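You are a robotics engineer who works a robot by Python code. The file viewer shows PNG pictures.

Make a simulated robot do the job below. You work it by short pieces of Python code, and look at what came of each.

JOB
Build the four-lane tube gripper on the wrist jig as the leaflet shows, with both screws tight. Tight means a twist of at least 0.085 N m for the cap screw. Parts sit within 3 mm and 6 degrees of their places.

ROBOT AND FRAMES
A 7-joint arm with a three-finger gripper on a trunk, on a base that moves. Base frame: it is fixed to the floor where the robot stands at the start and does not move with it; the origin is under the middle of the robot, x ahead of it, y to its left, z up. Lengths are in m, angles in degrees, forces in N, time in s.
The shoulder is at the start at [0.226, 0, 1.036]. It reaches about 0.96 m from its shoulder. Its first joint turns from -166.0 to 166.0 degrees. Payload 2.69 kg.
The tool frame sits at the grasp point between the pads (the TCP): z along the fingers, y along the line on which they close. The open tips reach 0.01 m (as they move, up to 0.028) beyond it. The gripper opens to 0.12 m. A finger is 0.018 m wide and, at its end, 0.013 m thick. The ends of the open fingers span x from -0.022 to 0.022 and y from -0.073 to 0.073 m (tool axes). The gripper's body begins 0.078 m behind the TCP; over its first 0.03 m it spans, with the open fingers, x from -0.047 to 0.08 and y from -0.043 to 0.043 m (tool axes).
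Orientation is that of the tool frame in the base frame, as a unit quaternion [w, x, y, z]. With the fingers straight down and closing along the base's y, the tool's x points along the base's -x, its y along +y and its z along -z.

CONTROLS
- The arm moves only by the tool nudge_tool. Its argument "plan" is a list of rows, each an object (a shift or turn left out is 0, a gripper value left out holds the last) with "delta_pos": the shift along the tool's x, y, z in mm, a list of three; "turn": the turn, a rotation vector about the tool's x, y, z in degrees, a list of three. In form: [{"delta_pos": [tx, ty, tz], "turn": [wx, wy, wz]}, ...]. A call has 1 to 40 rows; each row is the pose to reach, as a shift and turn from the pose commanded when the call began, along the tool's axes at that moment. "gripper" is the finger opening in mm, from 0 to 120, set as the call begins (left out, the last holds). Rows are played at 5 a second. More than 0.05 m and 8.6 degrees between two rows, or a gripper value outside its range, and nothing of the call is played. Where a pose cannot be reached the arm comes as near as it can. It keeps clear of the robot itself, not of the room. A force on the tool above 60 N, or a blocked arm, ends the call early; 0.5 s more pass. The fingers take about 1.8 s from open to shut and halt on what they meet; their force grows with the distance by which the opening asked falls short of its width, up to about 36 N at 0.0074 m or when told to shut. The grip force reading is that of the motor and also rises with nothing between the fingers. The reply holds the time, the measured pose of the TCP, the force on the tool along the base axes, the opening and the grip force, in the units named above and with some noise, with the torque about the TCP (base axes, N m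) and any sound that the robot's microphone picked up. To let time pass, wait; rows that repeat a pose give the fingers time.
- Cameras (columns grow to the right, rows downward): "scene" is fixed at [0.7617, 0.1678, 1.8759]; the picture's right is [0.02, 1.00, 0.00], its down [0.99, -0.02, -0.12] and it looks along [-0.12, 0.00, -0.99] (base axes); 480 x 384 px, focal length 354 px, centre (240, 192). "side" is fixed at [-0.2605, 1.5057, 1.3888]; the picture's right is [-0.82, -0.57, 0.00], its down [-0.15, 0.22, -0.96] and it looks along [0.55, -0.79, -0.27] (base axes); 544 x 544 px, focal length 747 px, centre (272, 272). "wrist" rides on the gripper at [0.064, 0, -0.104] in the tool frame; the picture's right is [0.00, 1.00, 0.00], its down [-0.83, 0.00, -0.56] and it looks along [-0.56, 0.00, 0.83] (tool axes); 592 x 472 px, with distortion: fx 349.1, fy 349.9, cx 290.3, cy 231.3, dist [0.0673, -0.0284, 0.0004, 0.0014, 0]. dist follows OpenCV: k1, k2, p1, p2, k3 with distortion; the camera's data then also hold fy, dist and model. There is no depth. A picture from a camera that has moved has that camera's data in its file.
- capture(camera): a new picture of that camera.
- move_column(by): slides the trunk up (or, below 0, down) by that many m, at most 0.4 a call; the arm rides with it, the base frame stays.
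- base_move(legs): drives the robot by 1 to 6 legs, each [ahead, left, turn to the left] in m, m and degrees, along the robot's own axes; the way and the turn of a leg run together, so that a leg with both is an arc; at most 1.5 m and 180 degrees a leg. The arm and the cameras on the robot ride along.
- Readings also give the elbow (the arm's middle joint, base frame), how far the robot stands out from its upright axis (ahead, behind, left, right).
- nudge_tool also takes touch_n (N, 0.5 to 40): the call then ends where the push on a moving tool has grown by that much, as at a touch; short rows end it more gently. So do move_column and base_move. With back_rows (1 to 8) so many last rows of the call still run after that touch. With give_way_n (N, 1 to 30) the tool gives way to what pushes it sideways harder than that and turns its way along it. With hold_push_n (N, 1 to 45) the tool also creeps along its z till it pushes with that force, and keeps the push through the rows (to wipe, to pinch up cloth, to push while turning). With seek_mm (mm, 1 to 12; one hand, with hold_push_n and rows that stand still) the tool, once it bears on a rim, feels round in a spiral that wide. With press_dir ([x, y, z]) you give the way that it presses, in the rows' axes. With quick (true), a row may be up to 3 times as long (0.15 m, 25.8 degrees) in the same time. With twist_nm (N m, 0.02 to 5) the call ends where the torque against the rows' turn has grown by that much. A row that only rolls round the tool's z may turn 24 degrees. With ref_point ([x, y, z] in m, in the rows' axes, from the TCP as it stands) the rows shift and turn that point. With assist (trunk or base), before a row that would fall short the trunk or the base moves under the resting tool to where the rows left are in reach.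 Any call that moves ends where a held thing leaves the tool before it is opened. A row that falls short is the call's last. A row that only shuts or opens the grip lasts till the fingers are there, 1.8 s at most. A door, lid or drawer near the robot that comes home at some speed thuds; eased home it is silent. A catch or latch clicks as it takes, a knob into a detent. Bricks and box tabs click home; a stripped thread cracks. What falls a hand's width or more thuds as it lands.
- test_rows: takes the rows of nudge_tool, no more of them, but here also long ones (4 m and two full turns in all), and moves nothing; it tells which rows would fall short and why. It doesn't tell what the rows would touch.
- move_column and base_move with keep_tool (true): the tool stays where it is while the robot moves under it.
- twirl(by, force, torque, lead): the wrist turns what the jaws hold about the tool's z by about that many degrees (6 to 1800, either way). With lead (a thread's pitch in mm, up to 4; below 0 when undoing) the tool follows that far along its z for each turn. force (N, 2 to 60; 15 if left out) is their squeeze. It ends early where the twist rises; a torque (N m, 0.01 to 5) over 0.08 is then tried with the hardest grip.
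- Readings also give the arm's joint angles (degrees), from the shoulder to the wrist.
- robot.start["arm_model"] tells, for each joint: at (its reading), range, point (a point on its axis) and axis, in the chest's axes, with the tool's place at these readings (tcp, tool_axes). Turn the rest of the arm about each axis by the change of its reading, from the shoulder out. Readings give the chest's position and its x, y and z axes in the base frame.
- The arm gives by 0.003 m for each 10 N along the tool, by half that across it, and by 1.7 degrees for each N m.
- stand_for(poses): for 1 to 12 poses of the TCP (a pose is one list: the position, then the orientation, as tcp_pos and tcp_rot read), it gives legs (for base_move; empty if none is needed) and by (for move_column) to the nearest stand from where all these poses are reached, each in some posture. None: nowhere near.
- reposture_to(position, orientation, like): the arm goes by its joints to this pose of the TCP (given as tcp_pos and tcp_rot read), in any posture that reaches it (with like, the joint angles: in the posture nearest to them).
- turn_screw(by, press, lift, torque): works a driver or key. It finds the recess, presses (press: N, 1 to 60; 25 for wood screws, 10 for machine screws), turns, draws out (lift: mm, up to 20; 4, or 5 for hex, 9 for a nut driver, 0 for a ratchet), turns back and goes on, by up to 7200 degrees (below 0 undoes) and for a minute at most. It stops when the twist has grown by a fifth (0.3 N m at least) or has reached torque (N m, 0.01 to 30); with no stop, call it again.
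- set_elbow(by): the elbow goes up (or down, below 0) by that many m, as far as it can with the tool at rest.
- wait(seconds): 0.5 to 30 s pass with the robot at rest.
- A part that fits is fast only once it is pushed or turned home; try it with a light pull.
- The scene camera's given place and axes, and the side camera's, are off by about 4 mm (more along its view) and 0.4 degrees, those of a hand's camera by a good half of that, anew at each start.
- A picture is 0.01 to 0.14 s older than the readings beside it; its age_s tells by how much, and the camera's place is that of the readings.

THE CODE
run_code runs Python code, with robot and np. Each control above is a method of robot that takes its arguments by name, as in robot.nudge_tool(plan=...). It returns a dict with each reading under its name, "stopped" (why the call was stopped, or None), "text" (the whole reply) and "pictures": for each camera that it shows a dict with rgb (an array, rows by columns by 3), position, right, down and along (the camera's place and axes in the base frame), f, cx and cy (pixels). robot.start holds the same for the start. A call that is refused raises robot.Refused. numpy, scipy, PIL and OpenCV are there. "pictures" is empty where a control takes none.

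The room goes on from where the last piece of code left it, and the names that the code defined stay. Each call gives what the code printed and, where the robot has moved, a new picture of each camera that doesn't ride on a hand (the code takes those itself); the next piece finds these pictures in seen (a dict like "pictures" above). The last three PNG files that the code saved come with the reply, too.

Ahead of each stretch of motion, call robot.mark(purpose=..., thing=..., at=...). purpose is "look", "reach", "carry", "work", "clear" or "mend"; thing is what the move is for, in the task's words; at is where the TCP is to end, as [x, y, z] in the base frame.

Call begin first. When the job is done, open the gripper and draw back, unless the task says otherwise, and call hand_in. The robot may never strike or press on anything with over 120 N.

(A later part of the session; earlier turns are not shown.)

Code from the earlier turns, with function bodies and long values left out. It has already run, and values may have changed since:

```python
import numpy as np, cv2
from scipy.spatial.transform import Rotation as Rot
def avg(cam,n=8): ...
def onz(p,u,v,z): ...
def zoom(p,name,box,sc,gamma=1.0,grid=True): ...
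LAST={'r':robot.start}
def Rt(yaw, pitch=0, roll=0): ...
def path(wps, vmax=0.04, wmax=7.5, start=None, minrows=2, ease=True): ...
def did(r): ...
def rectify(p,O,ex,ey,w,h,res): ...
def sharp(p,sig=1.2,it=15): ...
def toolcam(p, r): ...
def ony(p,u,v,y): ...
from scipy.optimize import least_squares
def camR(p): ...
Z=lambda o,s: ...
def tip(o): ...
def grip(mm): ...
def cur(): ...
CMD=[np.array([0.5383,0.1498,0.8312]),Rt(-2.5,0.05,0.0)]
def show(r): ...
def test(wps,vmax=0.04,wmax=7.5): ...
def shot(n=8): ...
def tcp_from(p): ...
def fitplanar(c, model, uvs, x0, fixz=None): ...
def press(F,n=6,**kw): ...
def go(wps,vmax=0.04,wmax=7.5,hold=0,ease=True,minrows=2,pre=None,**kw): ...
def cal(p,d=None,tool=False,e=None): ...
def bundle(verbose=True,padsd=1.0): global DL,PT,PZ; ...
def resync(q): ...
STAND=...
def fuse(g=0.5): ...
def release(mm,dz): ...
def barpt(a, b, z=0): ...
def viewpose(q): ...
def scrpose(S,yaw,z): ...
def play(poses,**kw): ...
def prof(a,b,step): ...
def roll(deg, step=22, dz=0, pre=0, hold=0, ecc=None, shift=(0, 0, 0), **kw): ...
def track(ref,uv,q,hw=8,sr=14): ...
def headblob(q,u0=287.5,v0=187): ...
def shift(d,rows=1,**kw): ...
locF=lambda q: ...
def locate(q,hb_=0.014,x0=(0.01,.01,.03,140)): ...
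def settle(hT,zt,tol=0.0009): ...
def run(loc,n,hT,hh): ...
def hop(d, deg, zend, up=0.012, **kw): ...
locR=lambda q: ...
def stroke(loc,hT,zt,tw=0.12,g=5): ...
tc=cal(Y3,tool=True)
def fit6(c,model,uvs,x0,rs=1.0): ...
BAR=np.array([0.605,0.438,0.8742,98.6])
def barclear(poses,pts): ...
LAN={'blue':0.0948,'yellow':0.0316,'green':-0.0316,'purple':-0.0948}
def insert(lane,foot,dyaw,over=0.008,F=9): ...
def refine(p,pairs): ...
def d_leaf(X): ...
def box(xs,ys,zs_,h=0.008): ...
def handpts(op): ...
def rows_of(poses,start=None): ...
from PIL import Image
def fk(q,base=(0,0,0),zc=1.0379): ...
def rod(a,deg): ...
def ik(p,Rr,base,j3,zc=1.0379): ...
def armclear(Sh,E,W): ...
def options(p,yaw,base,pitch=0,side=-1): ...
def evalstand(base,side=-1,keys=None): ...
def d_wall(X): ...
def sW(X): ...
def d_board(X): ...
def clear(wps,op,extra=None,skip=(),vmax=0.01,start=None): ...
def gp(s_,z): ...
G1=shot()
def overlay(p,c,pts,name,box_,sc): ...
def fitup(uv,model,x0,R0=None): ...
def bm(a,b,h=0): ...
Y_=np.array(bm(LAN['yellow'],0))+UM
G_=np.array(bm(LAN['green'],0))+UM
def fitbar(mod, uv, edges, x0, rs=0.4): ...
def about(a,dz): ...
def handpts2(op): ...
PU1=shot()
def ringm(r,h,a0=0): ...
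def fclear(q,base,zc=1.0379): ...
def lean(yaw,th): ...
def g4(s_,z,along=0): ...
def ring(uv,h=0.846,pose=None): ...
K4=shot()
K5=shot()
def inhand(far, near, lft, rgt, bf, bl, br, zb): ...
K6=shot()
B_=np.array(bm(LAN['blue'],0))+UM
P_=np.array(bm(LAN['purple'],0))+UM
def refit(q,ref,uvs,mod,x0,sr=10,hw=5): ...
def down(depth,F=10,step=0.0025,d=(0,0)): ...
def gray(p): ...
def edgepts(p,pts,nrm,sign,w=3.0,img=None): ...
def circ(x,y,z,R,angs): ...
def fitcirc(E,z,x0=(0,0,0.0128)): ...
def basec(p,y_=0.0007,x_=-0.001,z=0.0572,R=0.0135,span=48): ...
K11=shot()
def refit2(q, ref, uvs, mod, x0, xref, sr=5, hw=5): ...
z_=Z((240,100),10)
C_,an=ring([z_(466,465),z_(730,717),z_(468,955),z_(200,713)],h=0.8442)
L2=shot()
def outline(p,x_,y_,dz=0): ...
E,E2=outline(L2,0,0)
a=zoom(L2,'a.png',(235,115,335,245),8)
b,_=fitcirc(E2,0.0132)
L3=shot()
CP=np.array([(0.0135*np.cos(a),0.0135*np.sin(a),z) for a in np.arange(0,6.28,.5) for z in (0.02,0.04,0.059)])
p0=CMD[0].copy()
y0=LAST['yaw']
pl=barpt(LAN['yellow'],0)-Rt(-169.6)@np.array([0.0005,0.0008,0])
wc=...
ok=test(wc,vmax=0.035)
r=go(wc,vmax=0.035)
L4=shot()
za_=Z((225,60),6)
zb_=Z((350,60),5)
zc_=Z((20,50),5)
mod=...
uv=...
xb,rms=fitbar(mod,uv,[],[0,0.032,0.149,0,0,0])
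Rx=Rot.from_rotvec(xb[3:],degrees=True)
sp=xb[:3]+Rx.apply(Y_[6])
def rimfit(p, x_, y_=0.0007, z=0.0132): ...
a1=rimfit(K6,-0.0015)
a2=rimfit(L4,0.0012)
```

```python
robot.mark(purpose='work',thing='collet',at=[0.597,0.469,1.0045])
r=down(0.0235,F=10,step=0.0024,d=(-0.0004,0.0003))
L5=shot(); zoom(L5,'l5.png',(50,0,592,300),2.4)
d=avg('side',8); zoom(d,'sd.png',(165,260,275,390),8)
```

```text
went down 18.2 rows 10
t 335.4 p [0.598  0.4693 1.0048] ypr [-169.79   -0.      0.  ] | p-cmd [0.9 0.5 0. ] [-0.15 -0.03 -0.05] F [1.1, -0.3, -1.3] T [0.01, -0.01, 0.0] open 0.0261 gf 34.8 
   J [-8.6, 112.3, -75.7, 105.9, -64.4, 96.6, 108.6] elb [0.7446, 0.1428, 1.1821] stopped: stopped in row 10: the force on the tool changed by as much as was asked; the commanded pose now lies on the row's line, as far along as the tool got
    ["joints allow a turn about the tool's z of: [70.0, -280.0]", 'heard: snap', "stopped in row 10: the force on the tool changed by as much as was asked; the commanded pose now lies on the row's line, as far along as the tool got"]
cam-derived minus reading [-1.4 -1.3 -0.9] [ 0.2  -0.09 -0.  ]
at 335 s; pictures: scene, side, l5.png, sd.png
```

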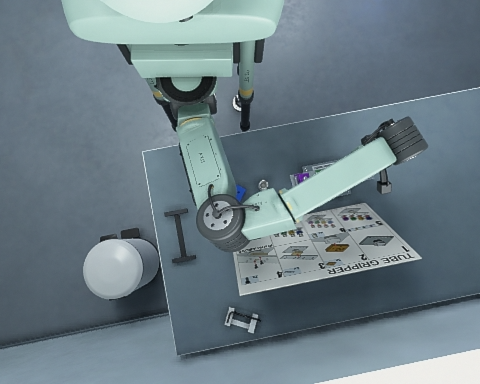

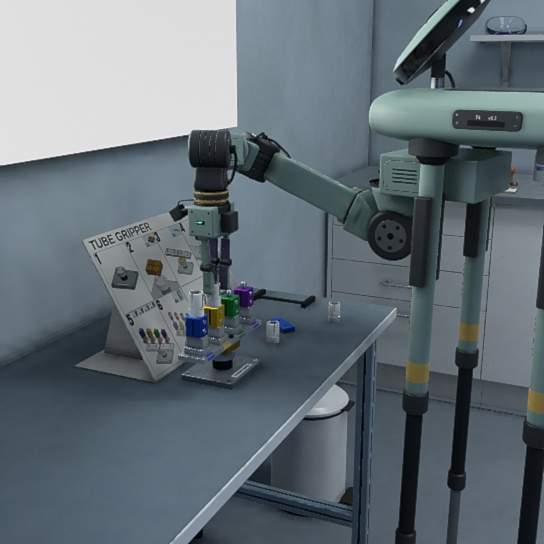

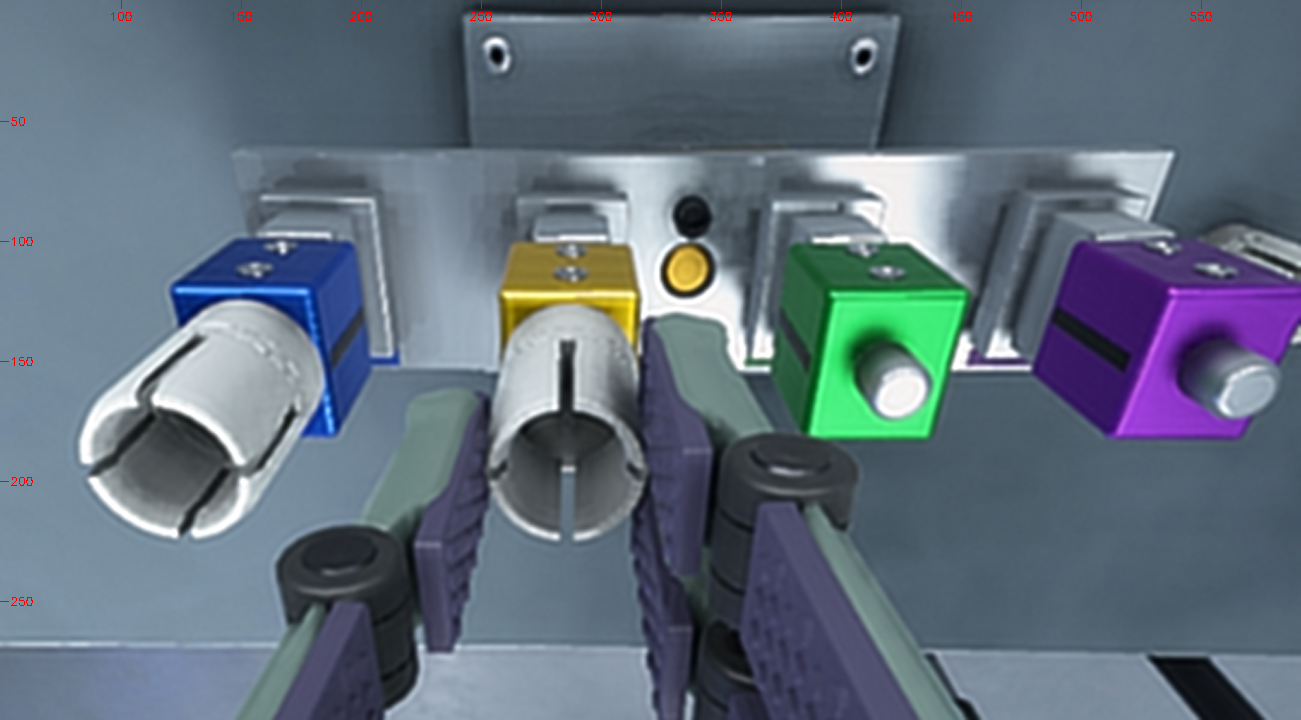

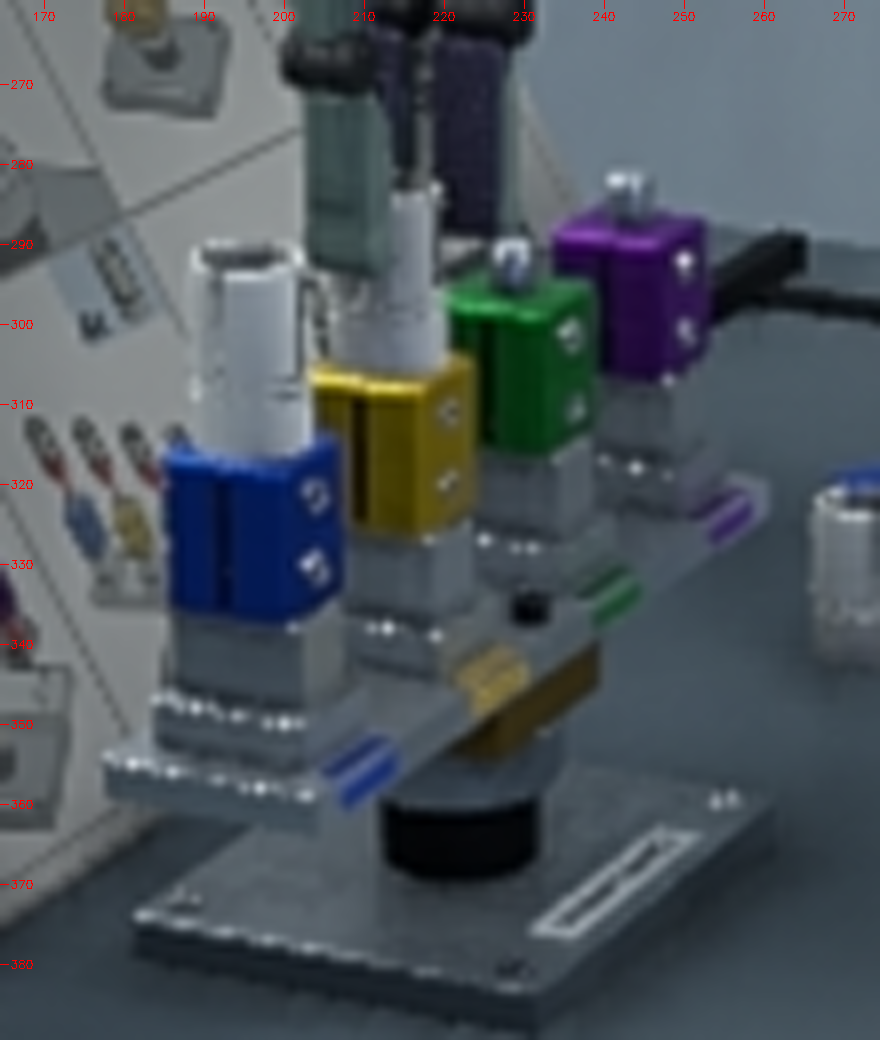

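```python
zoom(PU1,'a.png',(30,310,115,395),11); zoom(G1,'b.png',(540,125,592,180),14)
s=avg('scene',12);zoom(s,'c.png',(185,160,215,188),28)
NB=(0.097,-0.112,0)
for nm,p,y in [('c2',(0.621,0.243,0.856),-132.7),('c1',(0.582,0.052,0.856),-150),('c1hi',(0.582,0.052,0.92),-150),('green',(0.61,0.407,1.02),-170),('ghi',(0.615,0.37,1.05),-170),('purple',(0.621,0.344,1.02),-170)]:
    for j3 in (-72,-85):
        a=ik(np.array(p),Rt(y),NB,j3);print(nm,None if a is None else (a[0].round(0),a[1].round(2)))
```

```text
c2 (array([  2.,  76., -72., 111., -97., 111.,  58.]), array([ 0.68, -0.09,  0.96]))
c2 (array([  6.,  94., -85., 111., -84.,  93.,  58.]), array([ 0.68, -0.11,  1.07]))
c1 (array([ 33.,  72., -72., 140., -88., 115.,  75.]), array([ 0.63, -0.27,  0.94]))
c1 (array([ 40., 106., -85., 140., -76.,  81.,  70.]), array([ 0.61, -0.31,  1.14]))
c1hi (array([ 39., 102., -72., 137., -69.,  93.,  71.]), array([ 0.62, -0.31,  1.12]))
c1hi (array([ 51., 151., -85., 137., -38.,  52.,  40.]), array([ 0.46, -0.22,  1.35]))
green (array([-26., 102., -72.,  70., -84., 111.,  88.]), array([0.62, 0.07, 1.12]))
green (array([-24., 111., -85.,  70., -71., 102.,  86.]), array([0.62, 0.06, 1.17]))
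ghi (array([-20., 106., -72.,  75., -78., 111.,  89.]), array([0.64, 0.04, 1.15]))
ghi (array([-18., 116., -85.,  75., -65., 101.,  86.]), array([0.62, 0.02, 1.2 ]))
purple (array([-14., 103., -72.,  83., -78., 109.,  91.]), array([0.65, 0.01, 1.13]))
purple (array([-12., 115., -85.,  83., -65.,  98.,  87.]), array([ 0.63, -0.01,  1.19]))
at 335 s; pictures: a.png, b.png, c.png
```

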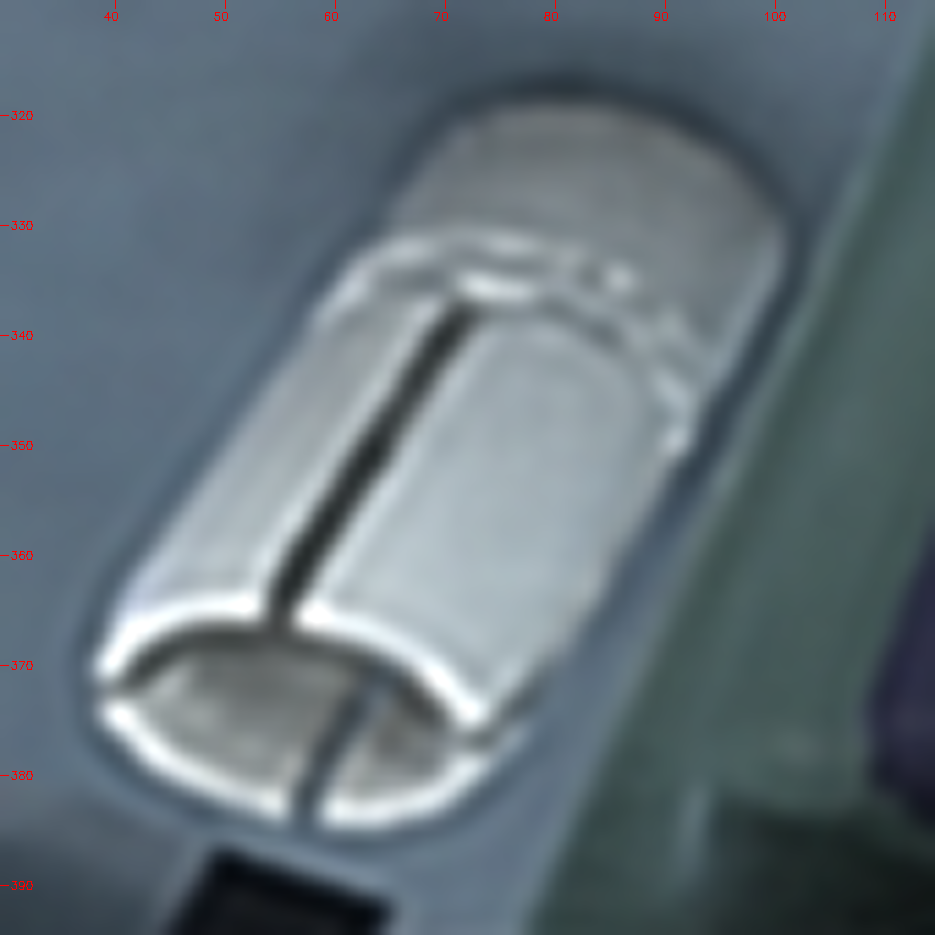

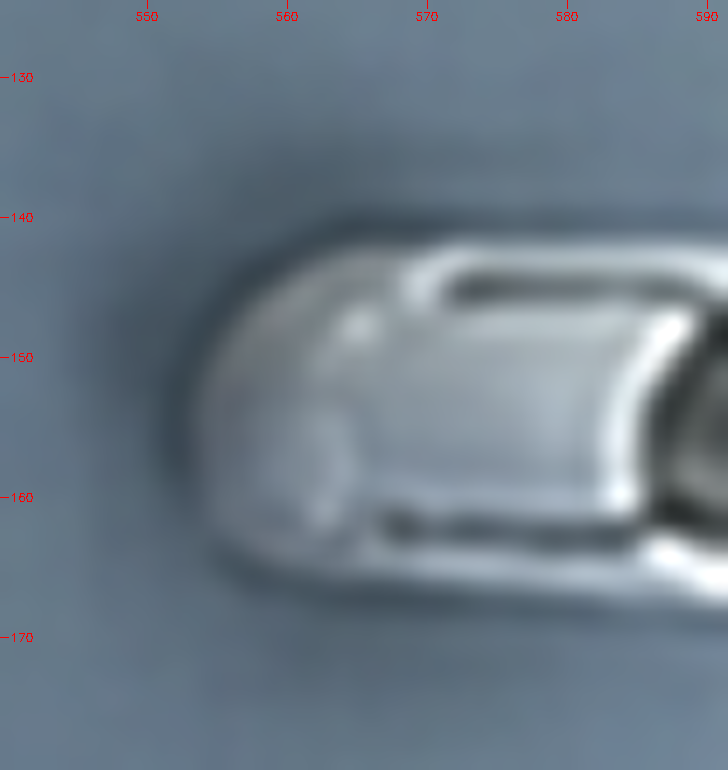

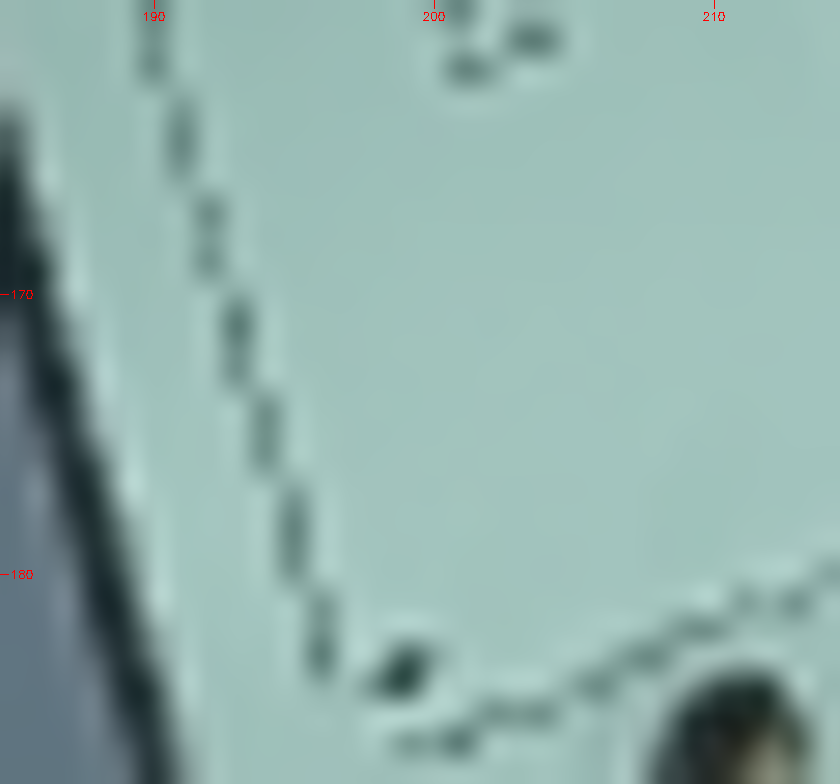

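```python
z_=Z((30,310),11)
C1,an1=ring([z_(280,612),z_(482,738),z_(305,812),z_(105,690)],h=0.8442,pose=PU1['pose'])
robot.mark(purpose='clear',thing='collet',at=[0.597,0.469,1.045])
r=grip(44); fuse(0.5)
STAND['cyellow']=(0.5985,0.4686,0.992);STAND.pop('yellow')
p0=CMD[0].copy()
r=go([(p0+[0,0,0.03],LAST['yaw']),(p0+[0.012,-0.004,0.045],-166)],vmax=0.025)
robot.mark(purpose='reach',thing='collet',at=[0.621,0.243,0.856])
r=robot.base_move(legs=[[-0.1,-0.17,0]]); LAST['r']=r; print(r['text'])
CMD[:]=cur(); fuse(0.5); BASE=list(r['robot x, y, heading'])
M0=shot(); zoom(M0,'m0.png',(0,0,592,472),2)
```

```text
centre [0.581  0.0495 0.8442] r [0.0117 0.0122 0.0117 0.012 ] slots 33.6
t 336.8 p [0.5979 0.4682 1.0064] ypr [-169.79   -0.      0.  ] | p-cmd [ 0.8 -0.6  1.6] [-0.15 -0.03 -0.05] F [0.2, -0.4, -0.2] T [0.0, 0.02, 0.0] open 0.0437 gf 0.1 
   J [-8.7, 112.4, -75.6, 105.8, -64.4, 96.7, 108.6] elb [0.7409, 0.1427, 1.1837] stopped: None
    ['mean force: [0.19, -0.1, -0.51]', "joints allow a turn about the tool's z of: [70.0, -280.0]"]
fused by [ 0.3 -0.1  0.7] -> [0.5973 0.4687 1.0055] [-169.64    0.04    0.03]
t 338.2 p [0.6117 0.4663 1.0512] ypr [-166.11    0.23   -0.03] | p-cmd [2.4 1.6 0.7] [-0.11  0.23 -0.03] F [-0.1, 0.3, 0.2] T [-0.02, 0.02, 0.01] open 0.0437 gf 0.1 
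   J [-8.1, 114.6, -72.0, 101.0, -61.7, 101.2, 102.0] elb [0.7391, 0.1357, 1.1988] stopped: None
    ["joints allow a turn about the tool's z of: [70.0, -280.0]"]
t: 340.4
tcp_pos: [0.5109, 0.2983, 1.0494]
tcp_rot: [0.0, 0.993, 0.121, -0.001]
wrist_force: [0.3, 0.2, 0.0]
torque: [-0.01, -0.02, 0.03]
opening: 0.0437
gripper_force: 0.1
joint angles: [-8.1, 114.6, -72.0, 101.0, -61.8, 101.2, 102.1]
elbow: [0.6385, -0.0333, 1.1981]
trunk travel left (down, up): [-0.616, -0.002]
robot x, y, heading: [0.0935, -0.1112, -0.1]
stands out: [0.616, 0.306, 0.455, 0.306]
chest position: [0.2219, -0.1112, 1.0383]
chest axes: [[1.0, 0.0, 0.0], [0.0, 1.0, 0.0002], [0.0, -0.0002, 1.0]]
fused by [-0.2 -0.2  0.2] -> [0.5107 0.2981 1.0496] [-166.08    0.12   -0.04]
cam-derived minus reading [-0.9 -0.6  0.6] [ 0.18  0.01 -0.18]
at 340 s; pictures: scene, side, m0.png
```

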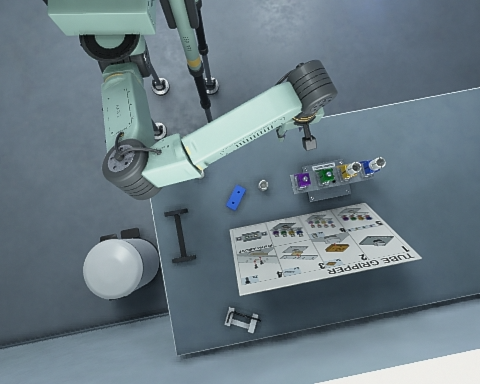

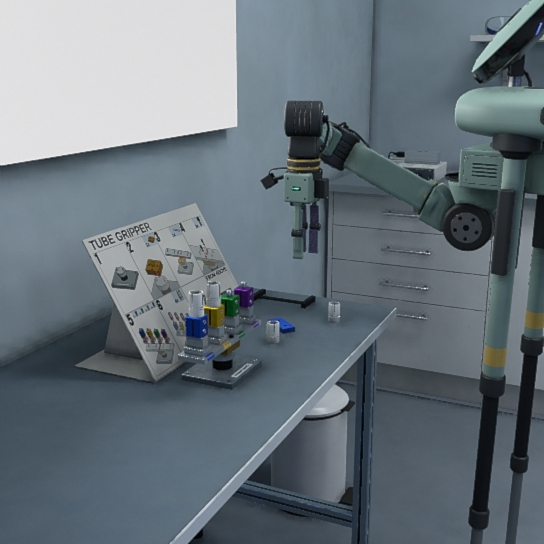

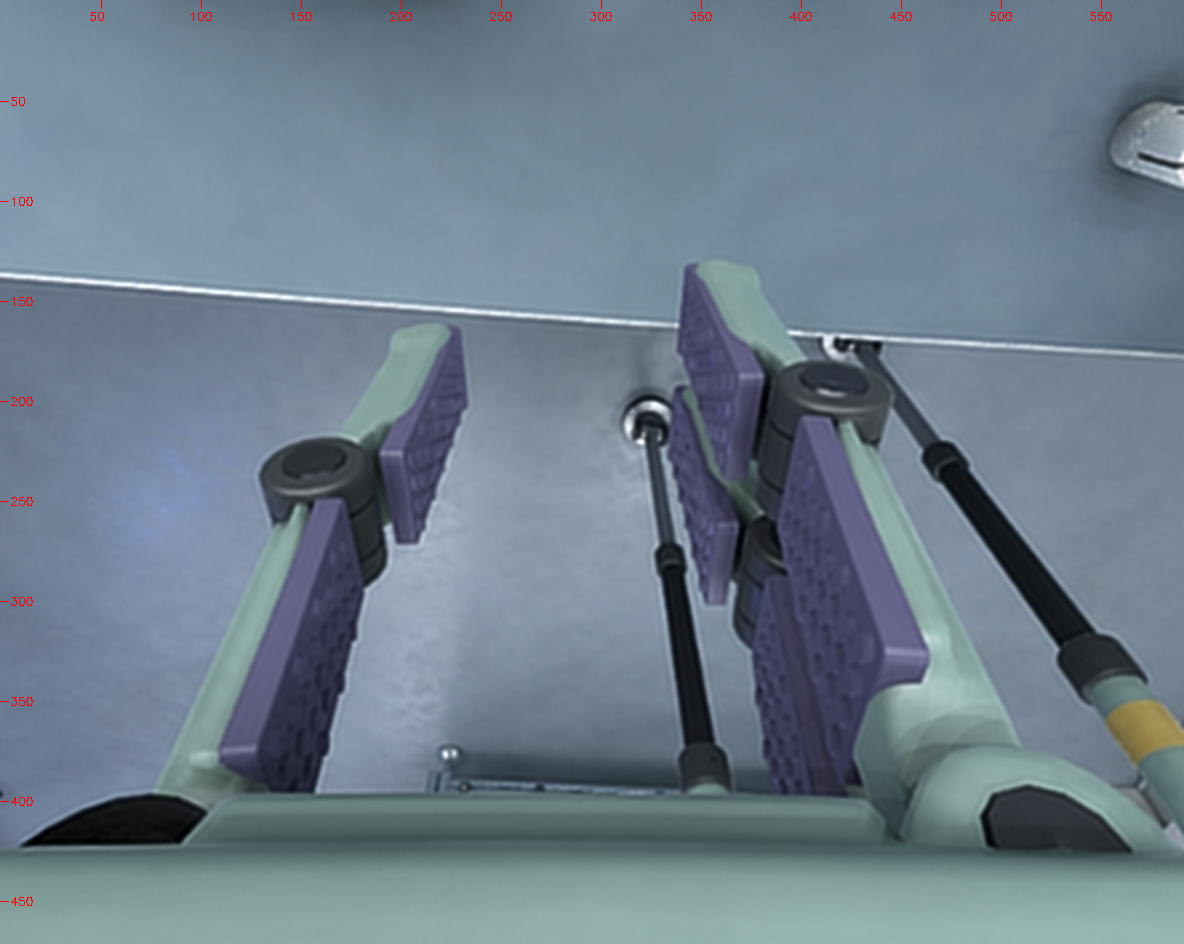

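```python
C2=np.array([0.621,0.2435,0])
w2=[((0.595,0.247,0.965),-143),(C2+[-0.002,0,0.912],-133.5),(C2+[0,0,0.884],-132.7)]
ok=test(w2,vmax=0.032);clear(w2,0.044)
assert ok
r=go(w2,vmax=0.032); fuse(0.5)
M1=shot(); zoom(M1,'m1.png',(240,100,330,215),10,gamma=0.9)
```

```text
9 rows: every row is in reach
{'leaf': 0.085, 'board': 0.369, 'zmin': 0.856, 'purple': 0.036, 'c2': 0.011} leaf at [0.621 0.244 0.884] [0.022 0.036 0.028] board at [0.62  0.244 0.903] [ 0.045  0.026 -0.26 ]
t 342.8 p [0.6208 0.2448 0.8857] ypr [-132.71   -0.1     0.05] | p-cmd [-0.2  1.3  1.7] [-0.01 -0.1   0.05] F [0.4, -0.3, -0.3] T [-0.05, -0.01, -0.02] open 0.0437 gf 0.2 
   J [6.0, 98.7, -83.7, 110.0, -79.7, 92.9, 57.5] elb [0.6786, -0.1103, 1.0965] stopped: None
    ["joints allow a turn about the tool's z of: [120.0, -230.0]"]
fused by [-0.6  0.3  0.9] -> [0.6204 0.2438 0.8849] [-132.7    -0.02    0.  ]
cam-derived minus reading [-2.1 -1.5  0.2] [ 0.01  0.07 -0.07]
at 343 s; pictures: scene, side, m1.png
```

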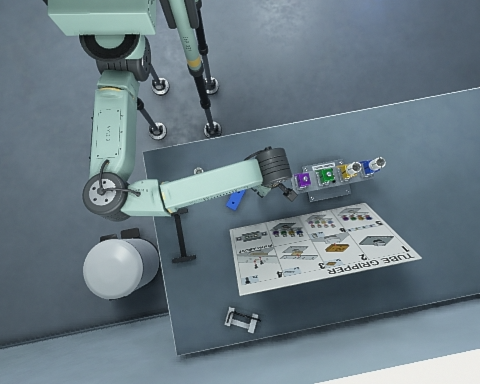

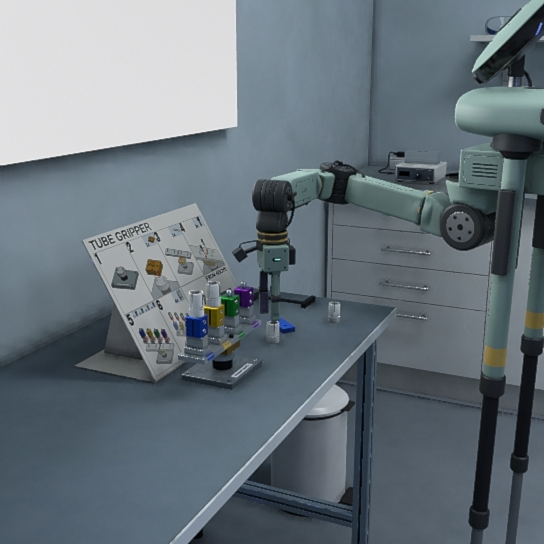

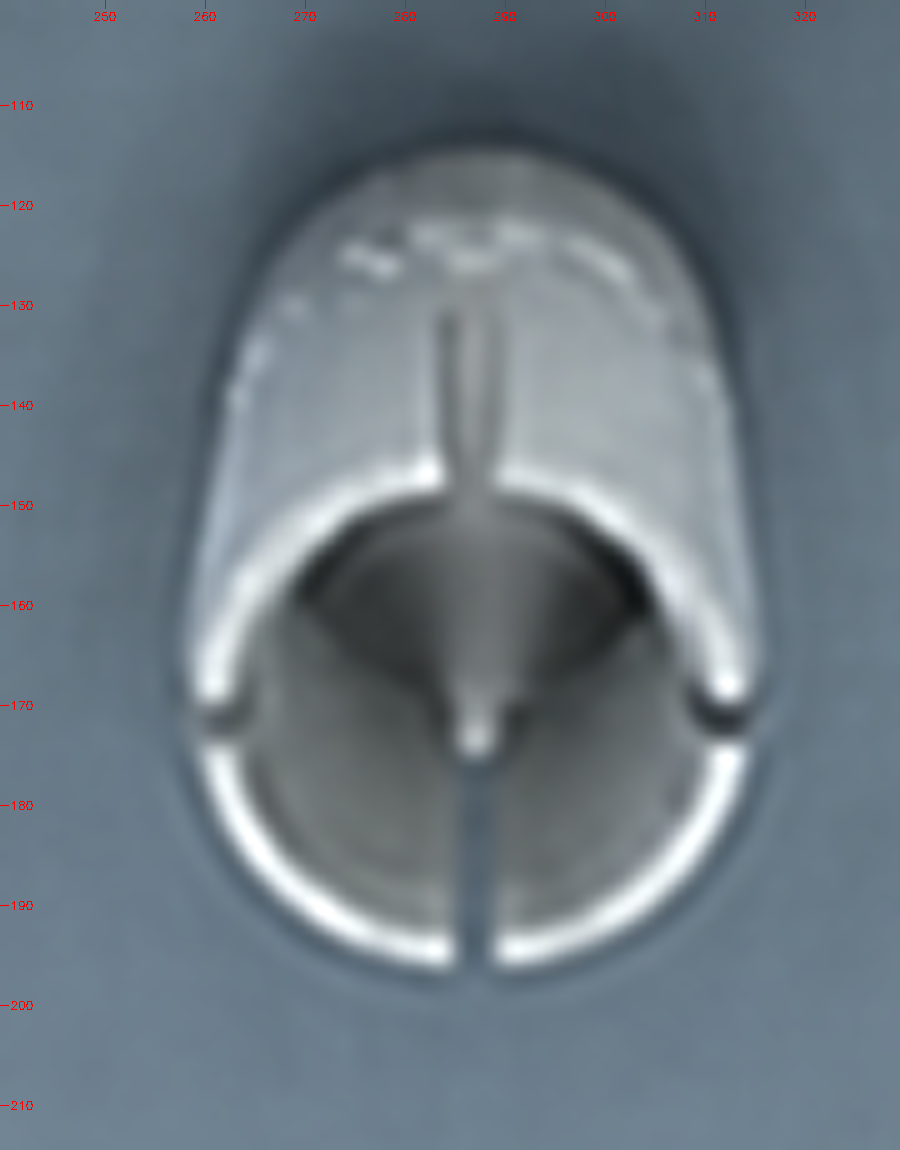

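```python
z_=Z((240,100),10)
C_,an=ring([z_(470,474),z_(728,722),z_(475,950),z_(213,722)],h=0.8437)
r=go([(np.r_[C_[:2],0.8558],an-180)],vmax=0.012,ease=False,minrows=3)
assert not r['stopped']
M2=shot();E,E2=outline(M2,0,0)
b,_=fitcirc(E2,0.0132);assert abs(b[0])<3 and abs(b[1])<3
r=grip(18)
M3=shot(); zoom(M3,'m3.png',(225,105,345,255),7,gamma=0.9);ft=basec(M3,x_=b[0]/1000);a3=rimfit(M3,b[0]/1000)
p0=CMD[0].copy();y0=LAST['yaw'];pl=barpt(LAN['green'],0)-Rt(-169.6)@np.array([ft[0]-0.0003,0.0008,0]);pl[2]=1.021
wc=[(p0+[0,0,0.04],y0),((0.621,0.262,0.975),-145),((0.619,0.32,1.037),-160),(pl+[0.002,-0.012,0.02],-169),(pl,-169.6)]
ok=test(wc,vmax=0.03);clear(wc,0.026,extra=CP,skip=('c2',))
```

```text
centre [0.6205 0.2428 0.8437] r [0.0115 0.0115 0.0115 0.0116] slots 47.9
t 343.7 p [0.6204 0.2426 0.858 ] ypr [-132.35   -0.16    0.2 ] | p-cmd [-0.1 -0.2  2.2] [-0.21 -0.16  0.2 ] F [0.1, 0.3, 0.5] T [0.01, 0.0, -0.02] open 0.0437 gf 0.0 
   J [6.3, 96.9, -86.5, 111.2, -82.4, 90.8, 57.4] elb [0.6792, -0.115, 1.0845] stopped: None
    ["joints allow a turn about the tool's z of: [120.0, -230.0]"]
cam-derived minus reading [-0.6  0.1 -0.5] [ 0.24  0.02 -0.14]
base [ 0.46 -0.11 13.22] 0.06 rim [ 0.68 -0.08 12.19] 0.03
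t 345.0 p [0.6205 0.2426 0.8579] ypr [-132.35   -0.16    0.2 ] | p-cmd [ 0.  -0.2  2.1] [-0.21 -0.16  0.2 ] F [-0.4, -0.2, 0.3] T [-0.01, -0.05, -0.01] open 0.0255 gf 27.9 
   J [6.3, 96.9, -86.5, 111.2, -82.4, 90.7, 57.4] elb [0.6792, -0.115, 1.0845] stopped: None
    ['mean force: [-0.18, 0.15, 0.06]', "joints allow a turn about the tool's z of: [120.0, -230.0]"]
cam-derived minus reading [-0.7  0.1 -0.5] [ 0.24  0.   -0.13]
collet foot [0.21 0.83] scatter 0.04
rim [1.2  0.79] scale 0.9982 scatter 0.054
13 rows: every row is in reach
{'leaf': 0.079, 'board': 0.315, 'zmin': 0.801, 'purple': 0.015, 'green': 0.004, 'cyellow': 0.023} leaf at [0.62  0.243 0.86 ] [0.022 0.027 0.028] board at [0.611 0.399 1.039] [ 0.086  0.013 -0.13 ]
at 345 s; pictures: scene, side, m3.png
```

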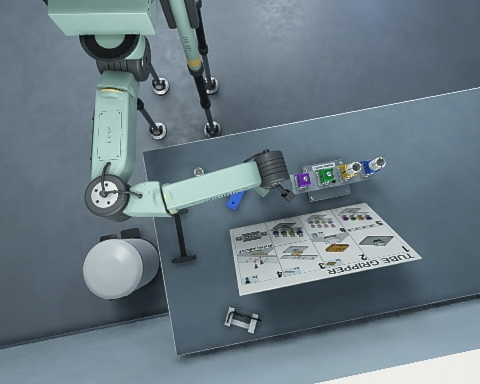

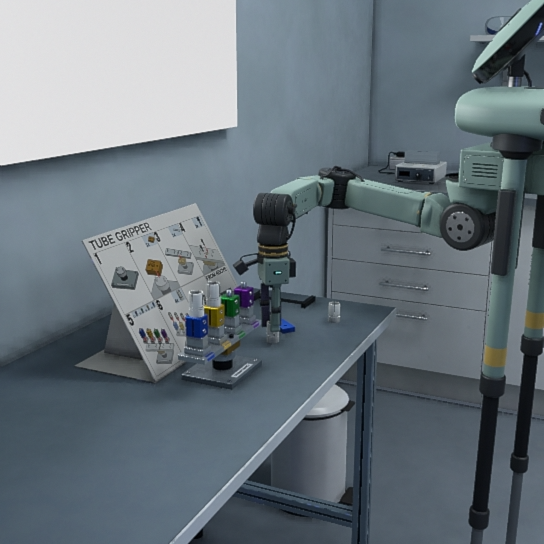

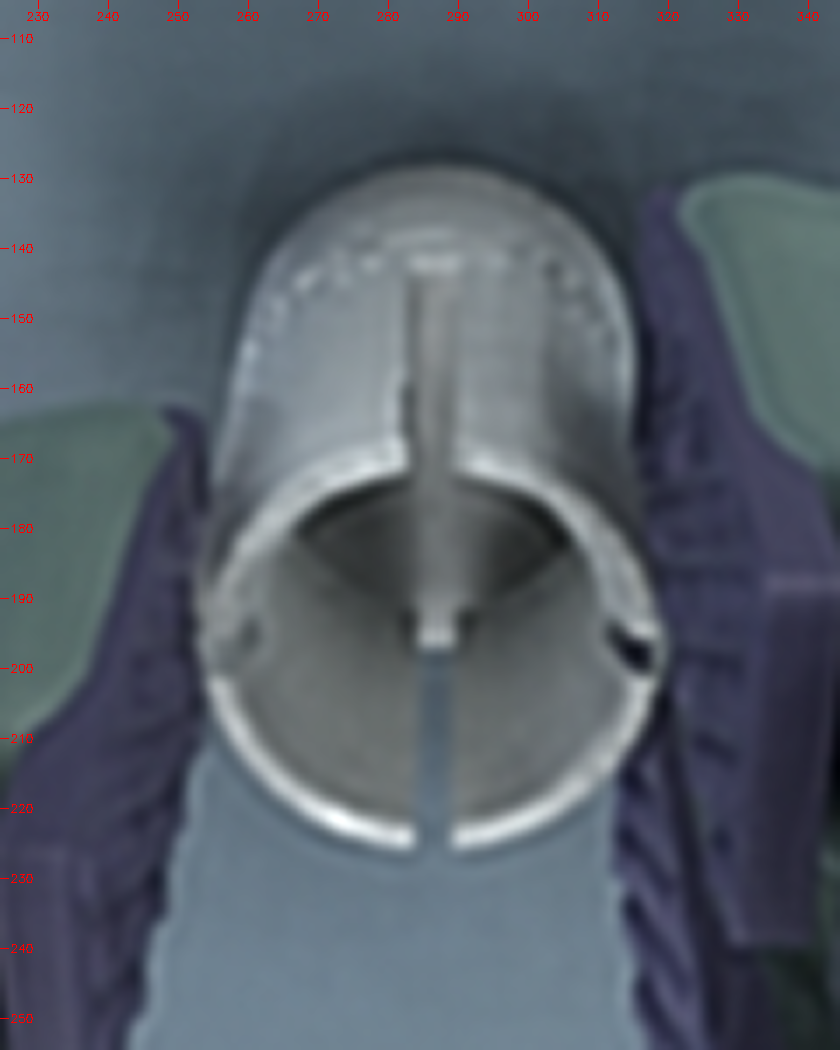

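```python
pl=barpt(LAN['green'],0)-Rt(-169.6)@np.array([-0.0007,0.0008,0]);pl[2]=1.0225
wc=[(p0+[0,0,0.04],y0),((0.621,0.258,0.98),-145),((0.619,0.32,1.043),-160),(pl+[0.002,-0.012,0.02],-169),(pl,-169.6)]
clear(wc,0.026,extra=CP+[0,0,0.002],skip=('c2',))
robot.mark(purpose='carry',thing='collet',at=[float(pl[0]),float(pl[1]),1.0055])
r=go(wc,vmax=0.03); fuse(0.5); STAND.pop('c2')
M4=shot(); zoom(M4,'a.png',(225,60,345,255),6);zoom(M4,'b.png',(350,50,520,220),6);zoom(M4,'c.png',(0,50,240,220),5)
```

```text
{'leaf': 0.079, 'board': 0.314, 'zmin': 0.799, 'purple': 0.02, 'green': 0.004, 'cyellow': 0.023} leaf at [0.62  0.243 0.86 ] [0.022 0.027 0.028] board at [0.612 0.399 1.04 ] [ 0.086  0.013 -0.13 ]
t 348.0 p [0.6117 0.4062 1.0247] ypr [-169.79    0.22   -0.13] | p-cmd [ 1.3 -1.1  2.2] [-0.19  0.22 -0.13] F [-0.3, 0.3, 0.0] T [0.0, 0.01, 0.01] open 0.0255 gf 27.9 
   J [-22.9, 112.4, -85.8, 69.8, -69.9, 101.0, 85.3] elb [0.6152, 0.0522, 1.1786] stopped: None
    ["joints allow a turn about the tool's z of: [90.0, -260.0]"]
fused by [ 0.3 -1.   2. ] -> [0.6107 0.4064 1.0245] [-169.61    0.03   -0.05]
cam-derived minus reading [-1.5 -1.6  0. ] [ 0.28 -0.18 -0.09]
at 348 s; pictures: scene, side, a.png, b.png, c.png
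```

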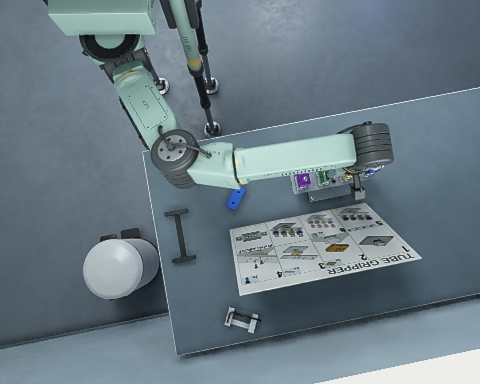

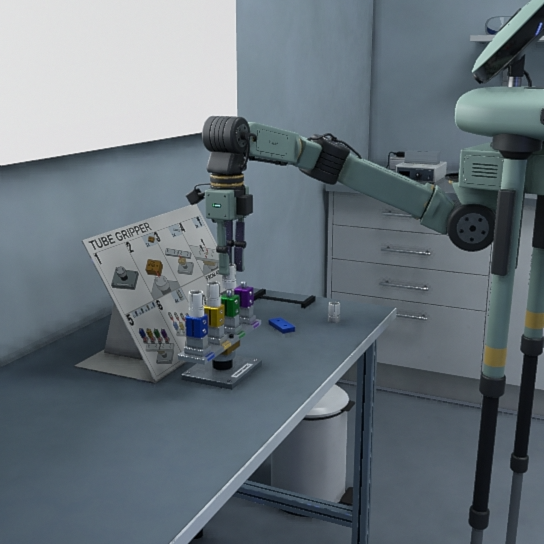

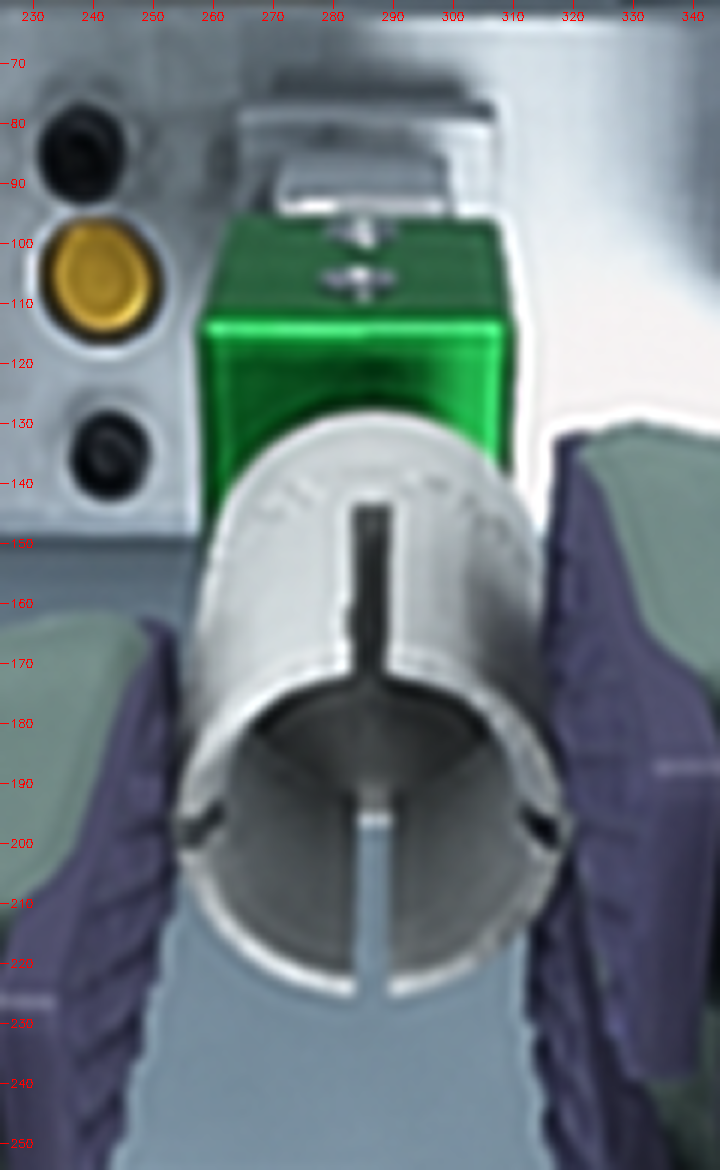

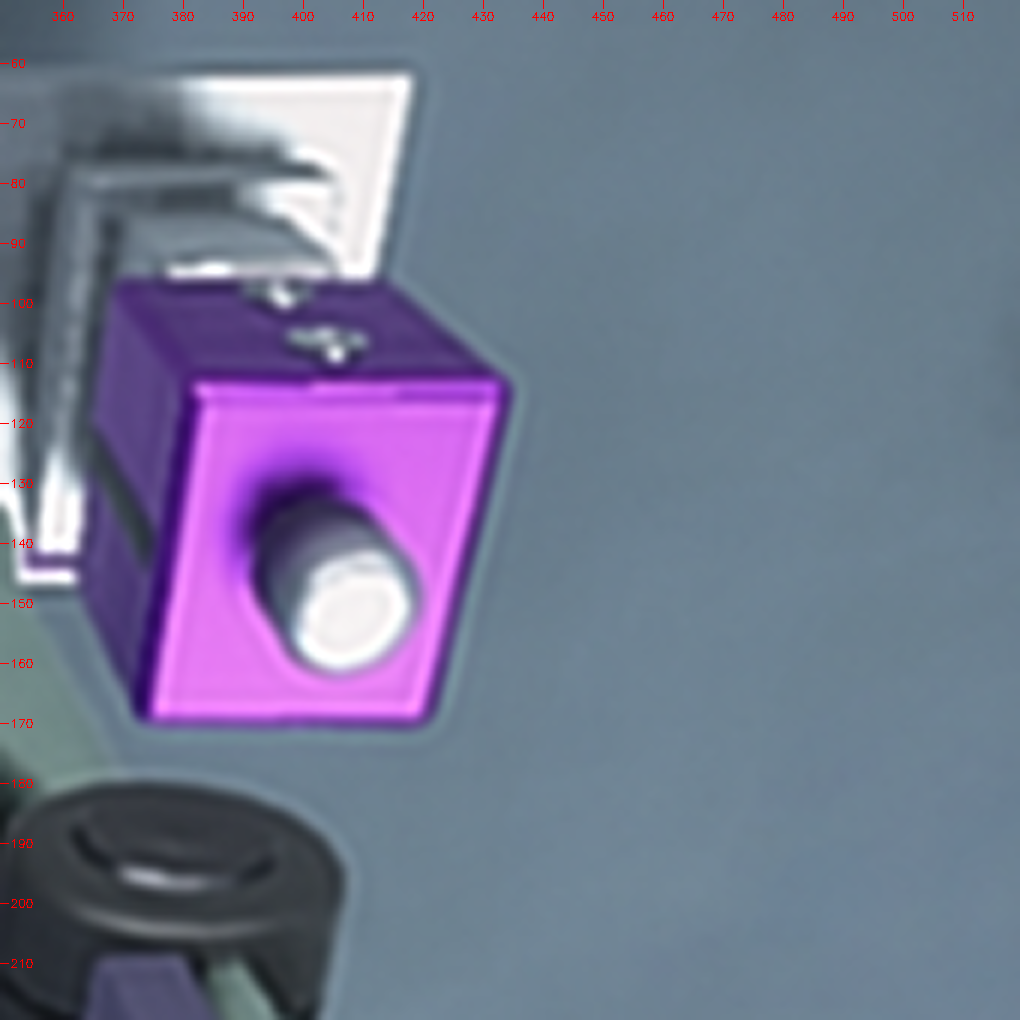

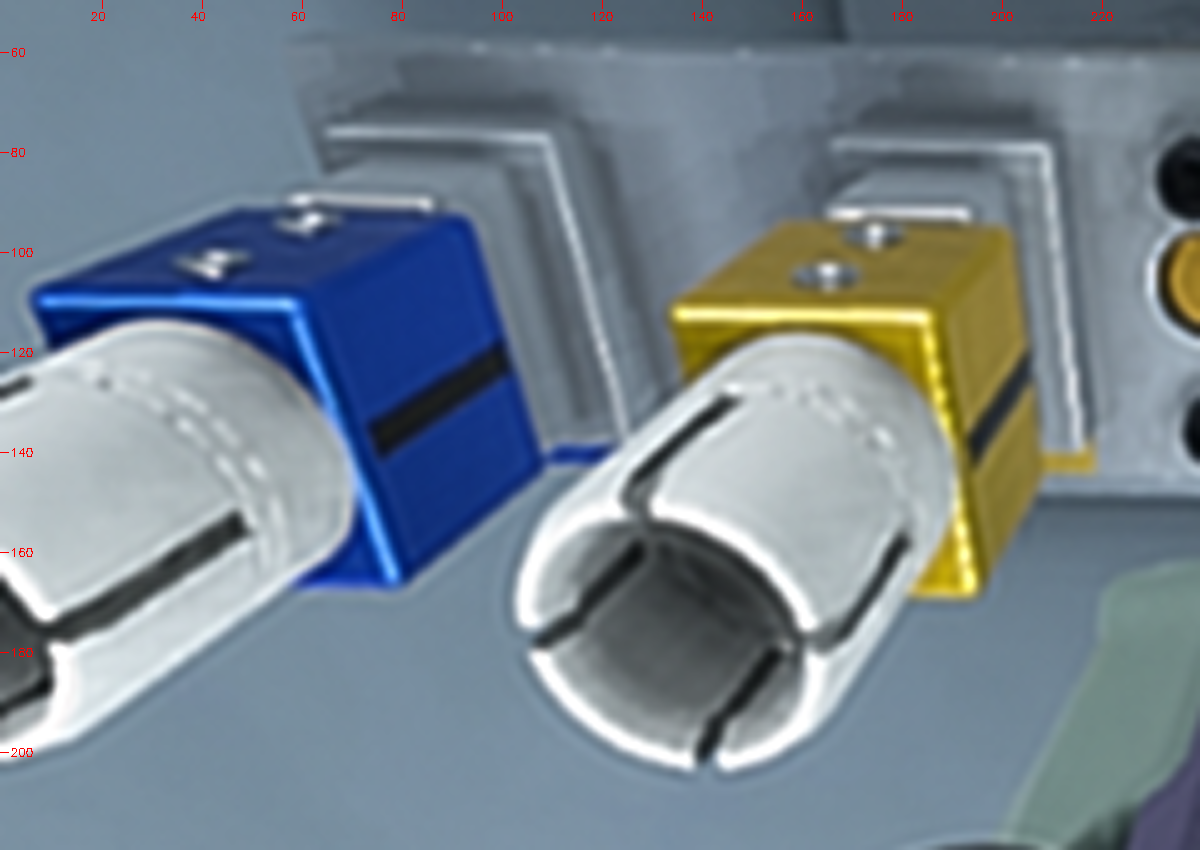

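```python
za_=Z((225,60),6);zb_=Z((350,50),6);zc_=Z((0,50),5)
mod=[G_[0],G_[1],G_[2],G_[3],bm(-.118,-.028),P_[2],P_[3],P_[4],P_[5],P_[6],Y_[0],Y_[1],Y_[2],Y_[3],Y_[4],B_[0],B_[1],B_[2],B_[3],B_[4]]
uv=[za_(238,116),za_(500,120),za_(198,324),za_(515,326),zb_(414,75),zb_(186,384),zb_(516,383),zb_(432,726),zb_(135,725),zb_(353,617),zc_(831,144),zc_(1051,149),zc_(670,311),zc_(937,314),zc_(981,598),zc_(326,131),zc_(550,139),zc_(29,296),zc_(301,300),zc_(404,588)]
xb,rms=fitbar(mod,uv,[],[0,-0.032,0.15,0,0,0]);print(xb[:3]*1000,xb[3:],rms)
Rx=Rot.from_rotvec(xb[3:],degrees=True);sp=xb[:3]+Rx.apply(G_[6]);print('spigot top',sp*1000)
ft=basec(M4,x_=0.0003);a3=rimfit(M4,0.0008);dz=(a1[2]/a3[2]-1)*0.1172;print('deeper',dz*1000)
foot=np.r_[ft+[-0.0002-0.32*dz,0.00017],0.0583+dz];print('foot',foot*1000,'shift',(sp-foot)*1000)
```

```text
[-0.0, 0.8, -0.1, 0.4, 0.2, -0.4, -0.3, -0.4, 0.4, 0.2, 1.0, -0.0, -0.5, -0.1, -0.5, 0.4, 0.6, 0.5, -0.3, -0.5, -0.4, -0.2, -0.4, -0.4, -0.2, -0.6, -0.5, -0.2, 0.2, 0.4, -0.2, 0.2, -0.1, -0.4, 0.0, -0.2, 0.2, 0.1, 1.0, 0.7]
[ -0.5484 -32.2344 150.5754] [-0.3615  0.4655 -0.1434] 0.4319091997951312
spigot top [-1.1468 -1.1592 67.1801]
collet foot [0.36 0.77] scatter 0.03
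rim [1.22 0.87] scale 0.9951 scatter 0.054
deeper 2.6547811429691284
foot [-0.6856  0.9444 60.9548] shift [-0.4612 -2.1037  6.2253]
at 348 s; pictures: none, as the robot has not moved
```

```python
robot.mark(purpose='work',thing='collet',at=[0.6098,0.4083,1.0065])
dlt=sp-foot
r=robot.nudge_tool(plan=[{'delta_pos':[float(dlt[0]*1000),float(dlt[1]*1000),1.5]},{'delta_pos':[float(dlt[0]*1000),float(dlt[1]*1000),3.2]}]);mv=np.array([dlt[0],dlt[1],0.0032]);CMD[0]=CMD[0]+CMD[1]@mv;did(r)
M5=shot();x0=xb.copy();x0[:3]-=mv
x=refit2(M5,M4,uv,mod,x0,xb);sp2=x[:3]+Rot.from_rotvec(x[3:],degrees=True).apply(G_[6]);res=sp2-foot;print('left',res*1000)
assert np.linalg.norm(res[:2])<0.0013
r=down(res[2]+0.0117+0.0048,F=10,step=0.0024,d=res[:2]*0.8)
M6=shot(); zoom(M6,'m6.png',(0,0,500,300),2.5)
d=avg('side',8); zoom(d,'sd.png',(165,260,275,390),8)
```

```text
t 348.7 p [0.6111 0.4074 1.0229] ypr [-169.67    0.21   -0.25] | p-cmd [ 1.2 -1.   1.6] [-0.06  0.18 -0.2 ] F [-0.7, 0.5, 0.2] T [-0.03, 0.0, 0.02] open 0.0255 gf 28.1 
   J [-23.3, 112.2, -86.1, 69.6, -70.1, 100.8, 85.3] elb [0.6126, 0.0522, 1.1771] stopped: None
    ["joints allow a turn about the tool's z of: [90.0, -260.0]"]
cam-derived minus reading [-1.6 -0.8 -0.5] [ 0.22 -0.11  0.07]
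kept 19 rms 0.5 [-0.43  0.45 -0.08]
left [0.0763 0.6206 3.7892]
went down 15.9 rows 9
t 350.8 p [0.6108 0.4073 1.0054] ypr [-169.56    0.09   -0.24] | p-cmd [ 0.8 -0.6  4.4] [ 0.05  0.06 -0.19] F [0.7, -0.2, 8.1] T [-0.1, -0.04, 0.0] open 0.0255 gf 27.5 
   J [-22.7, 111.1, -86.7, 71.5, -70.8, 99.3, 86.1] elb [0.619, 0.0549, 1.1714] stopped: None
    ["joints allow a turn about the tool's z of: [90.0, -260.0]", 'heard: snap']
cam-derived minus reading [-1.8 -0.9  1. ] [ 0.14 -0.12  0.12]
at 351 s; pictures: scene, side, m6.png, sd.png
```

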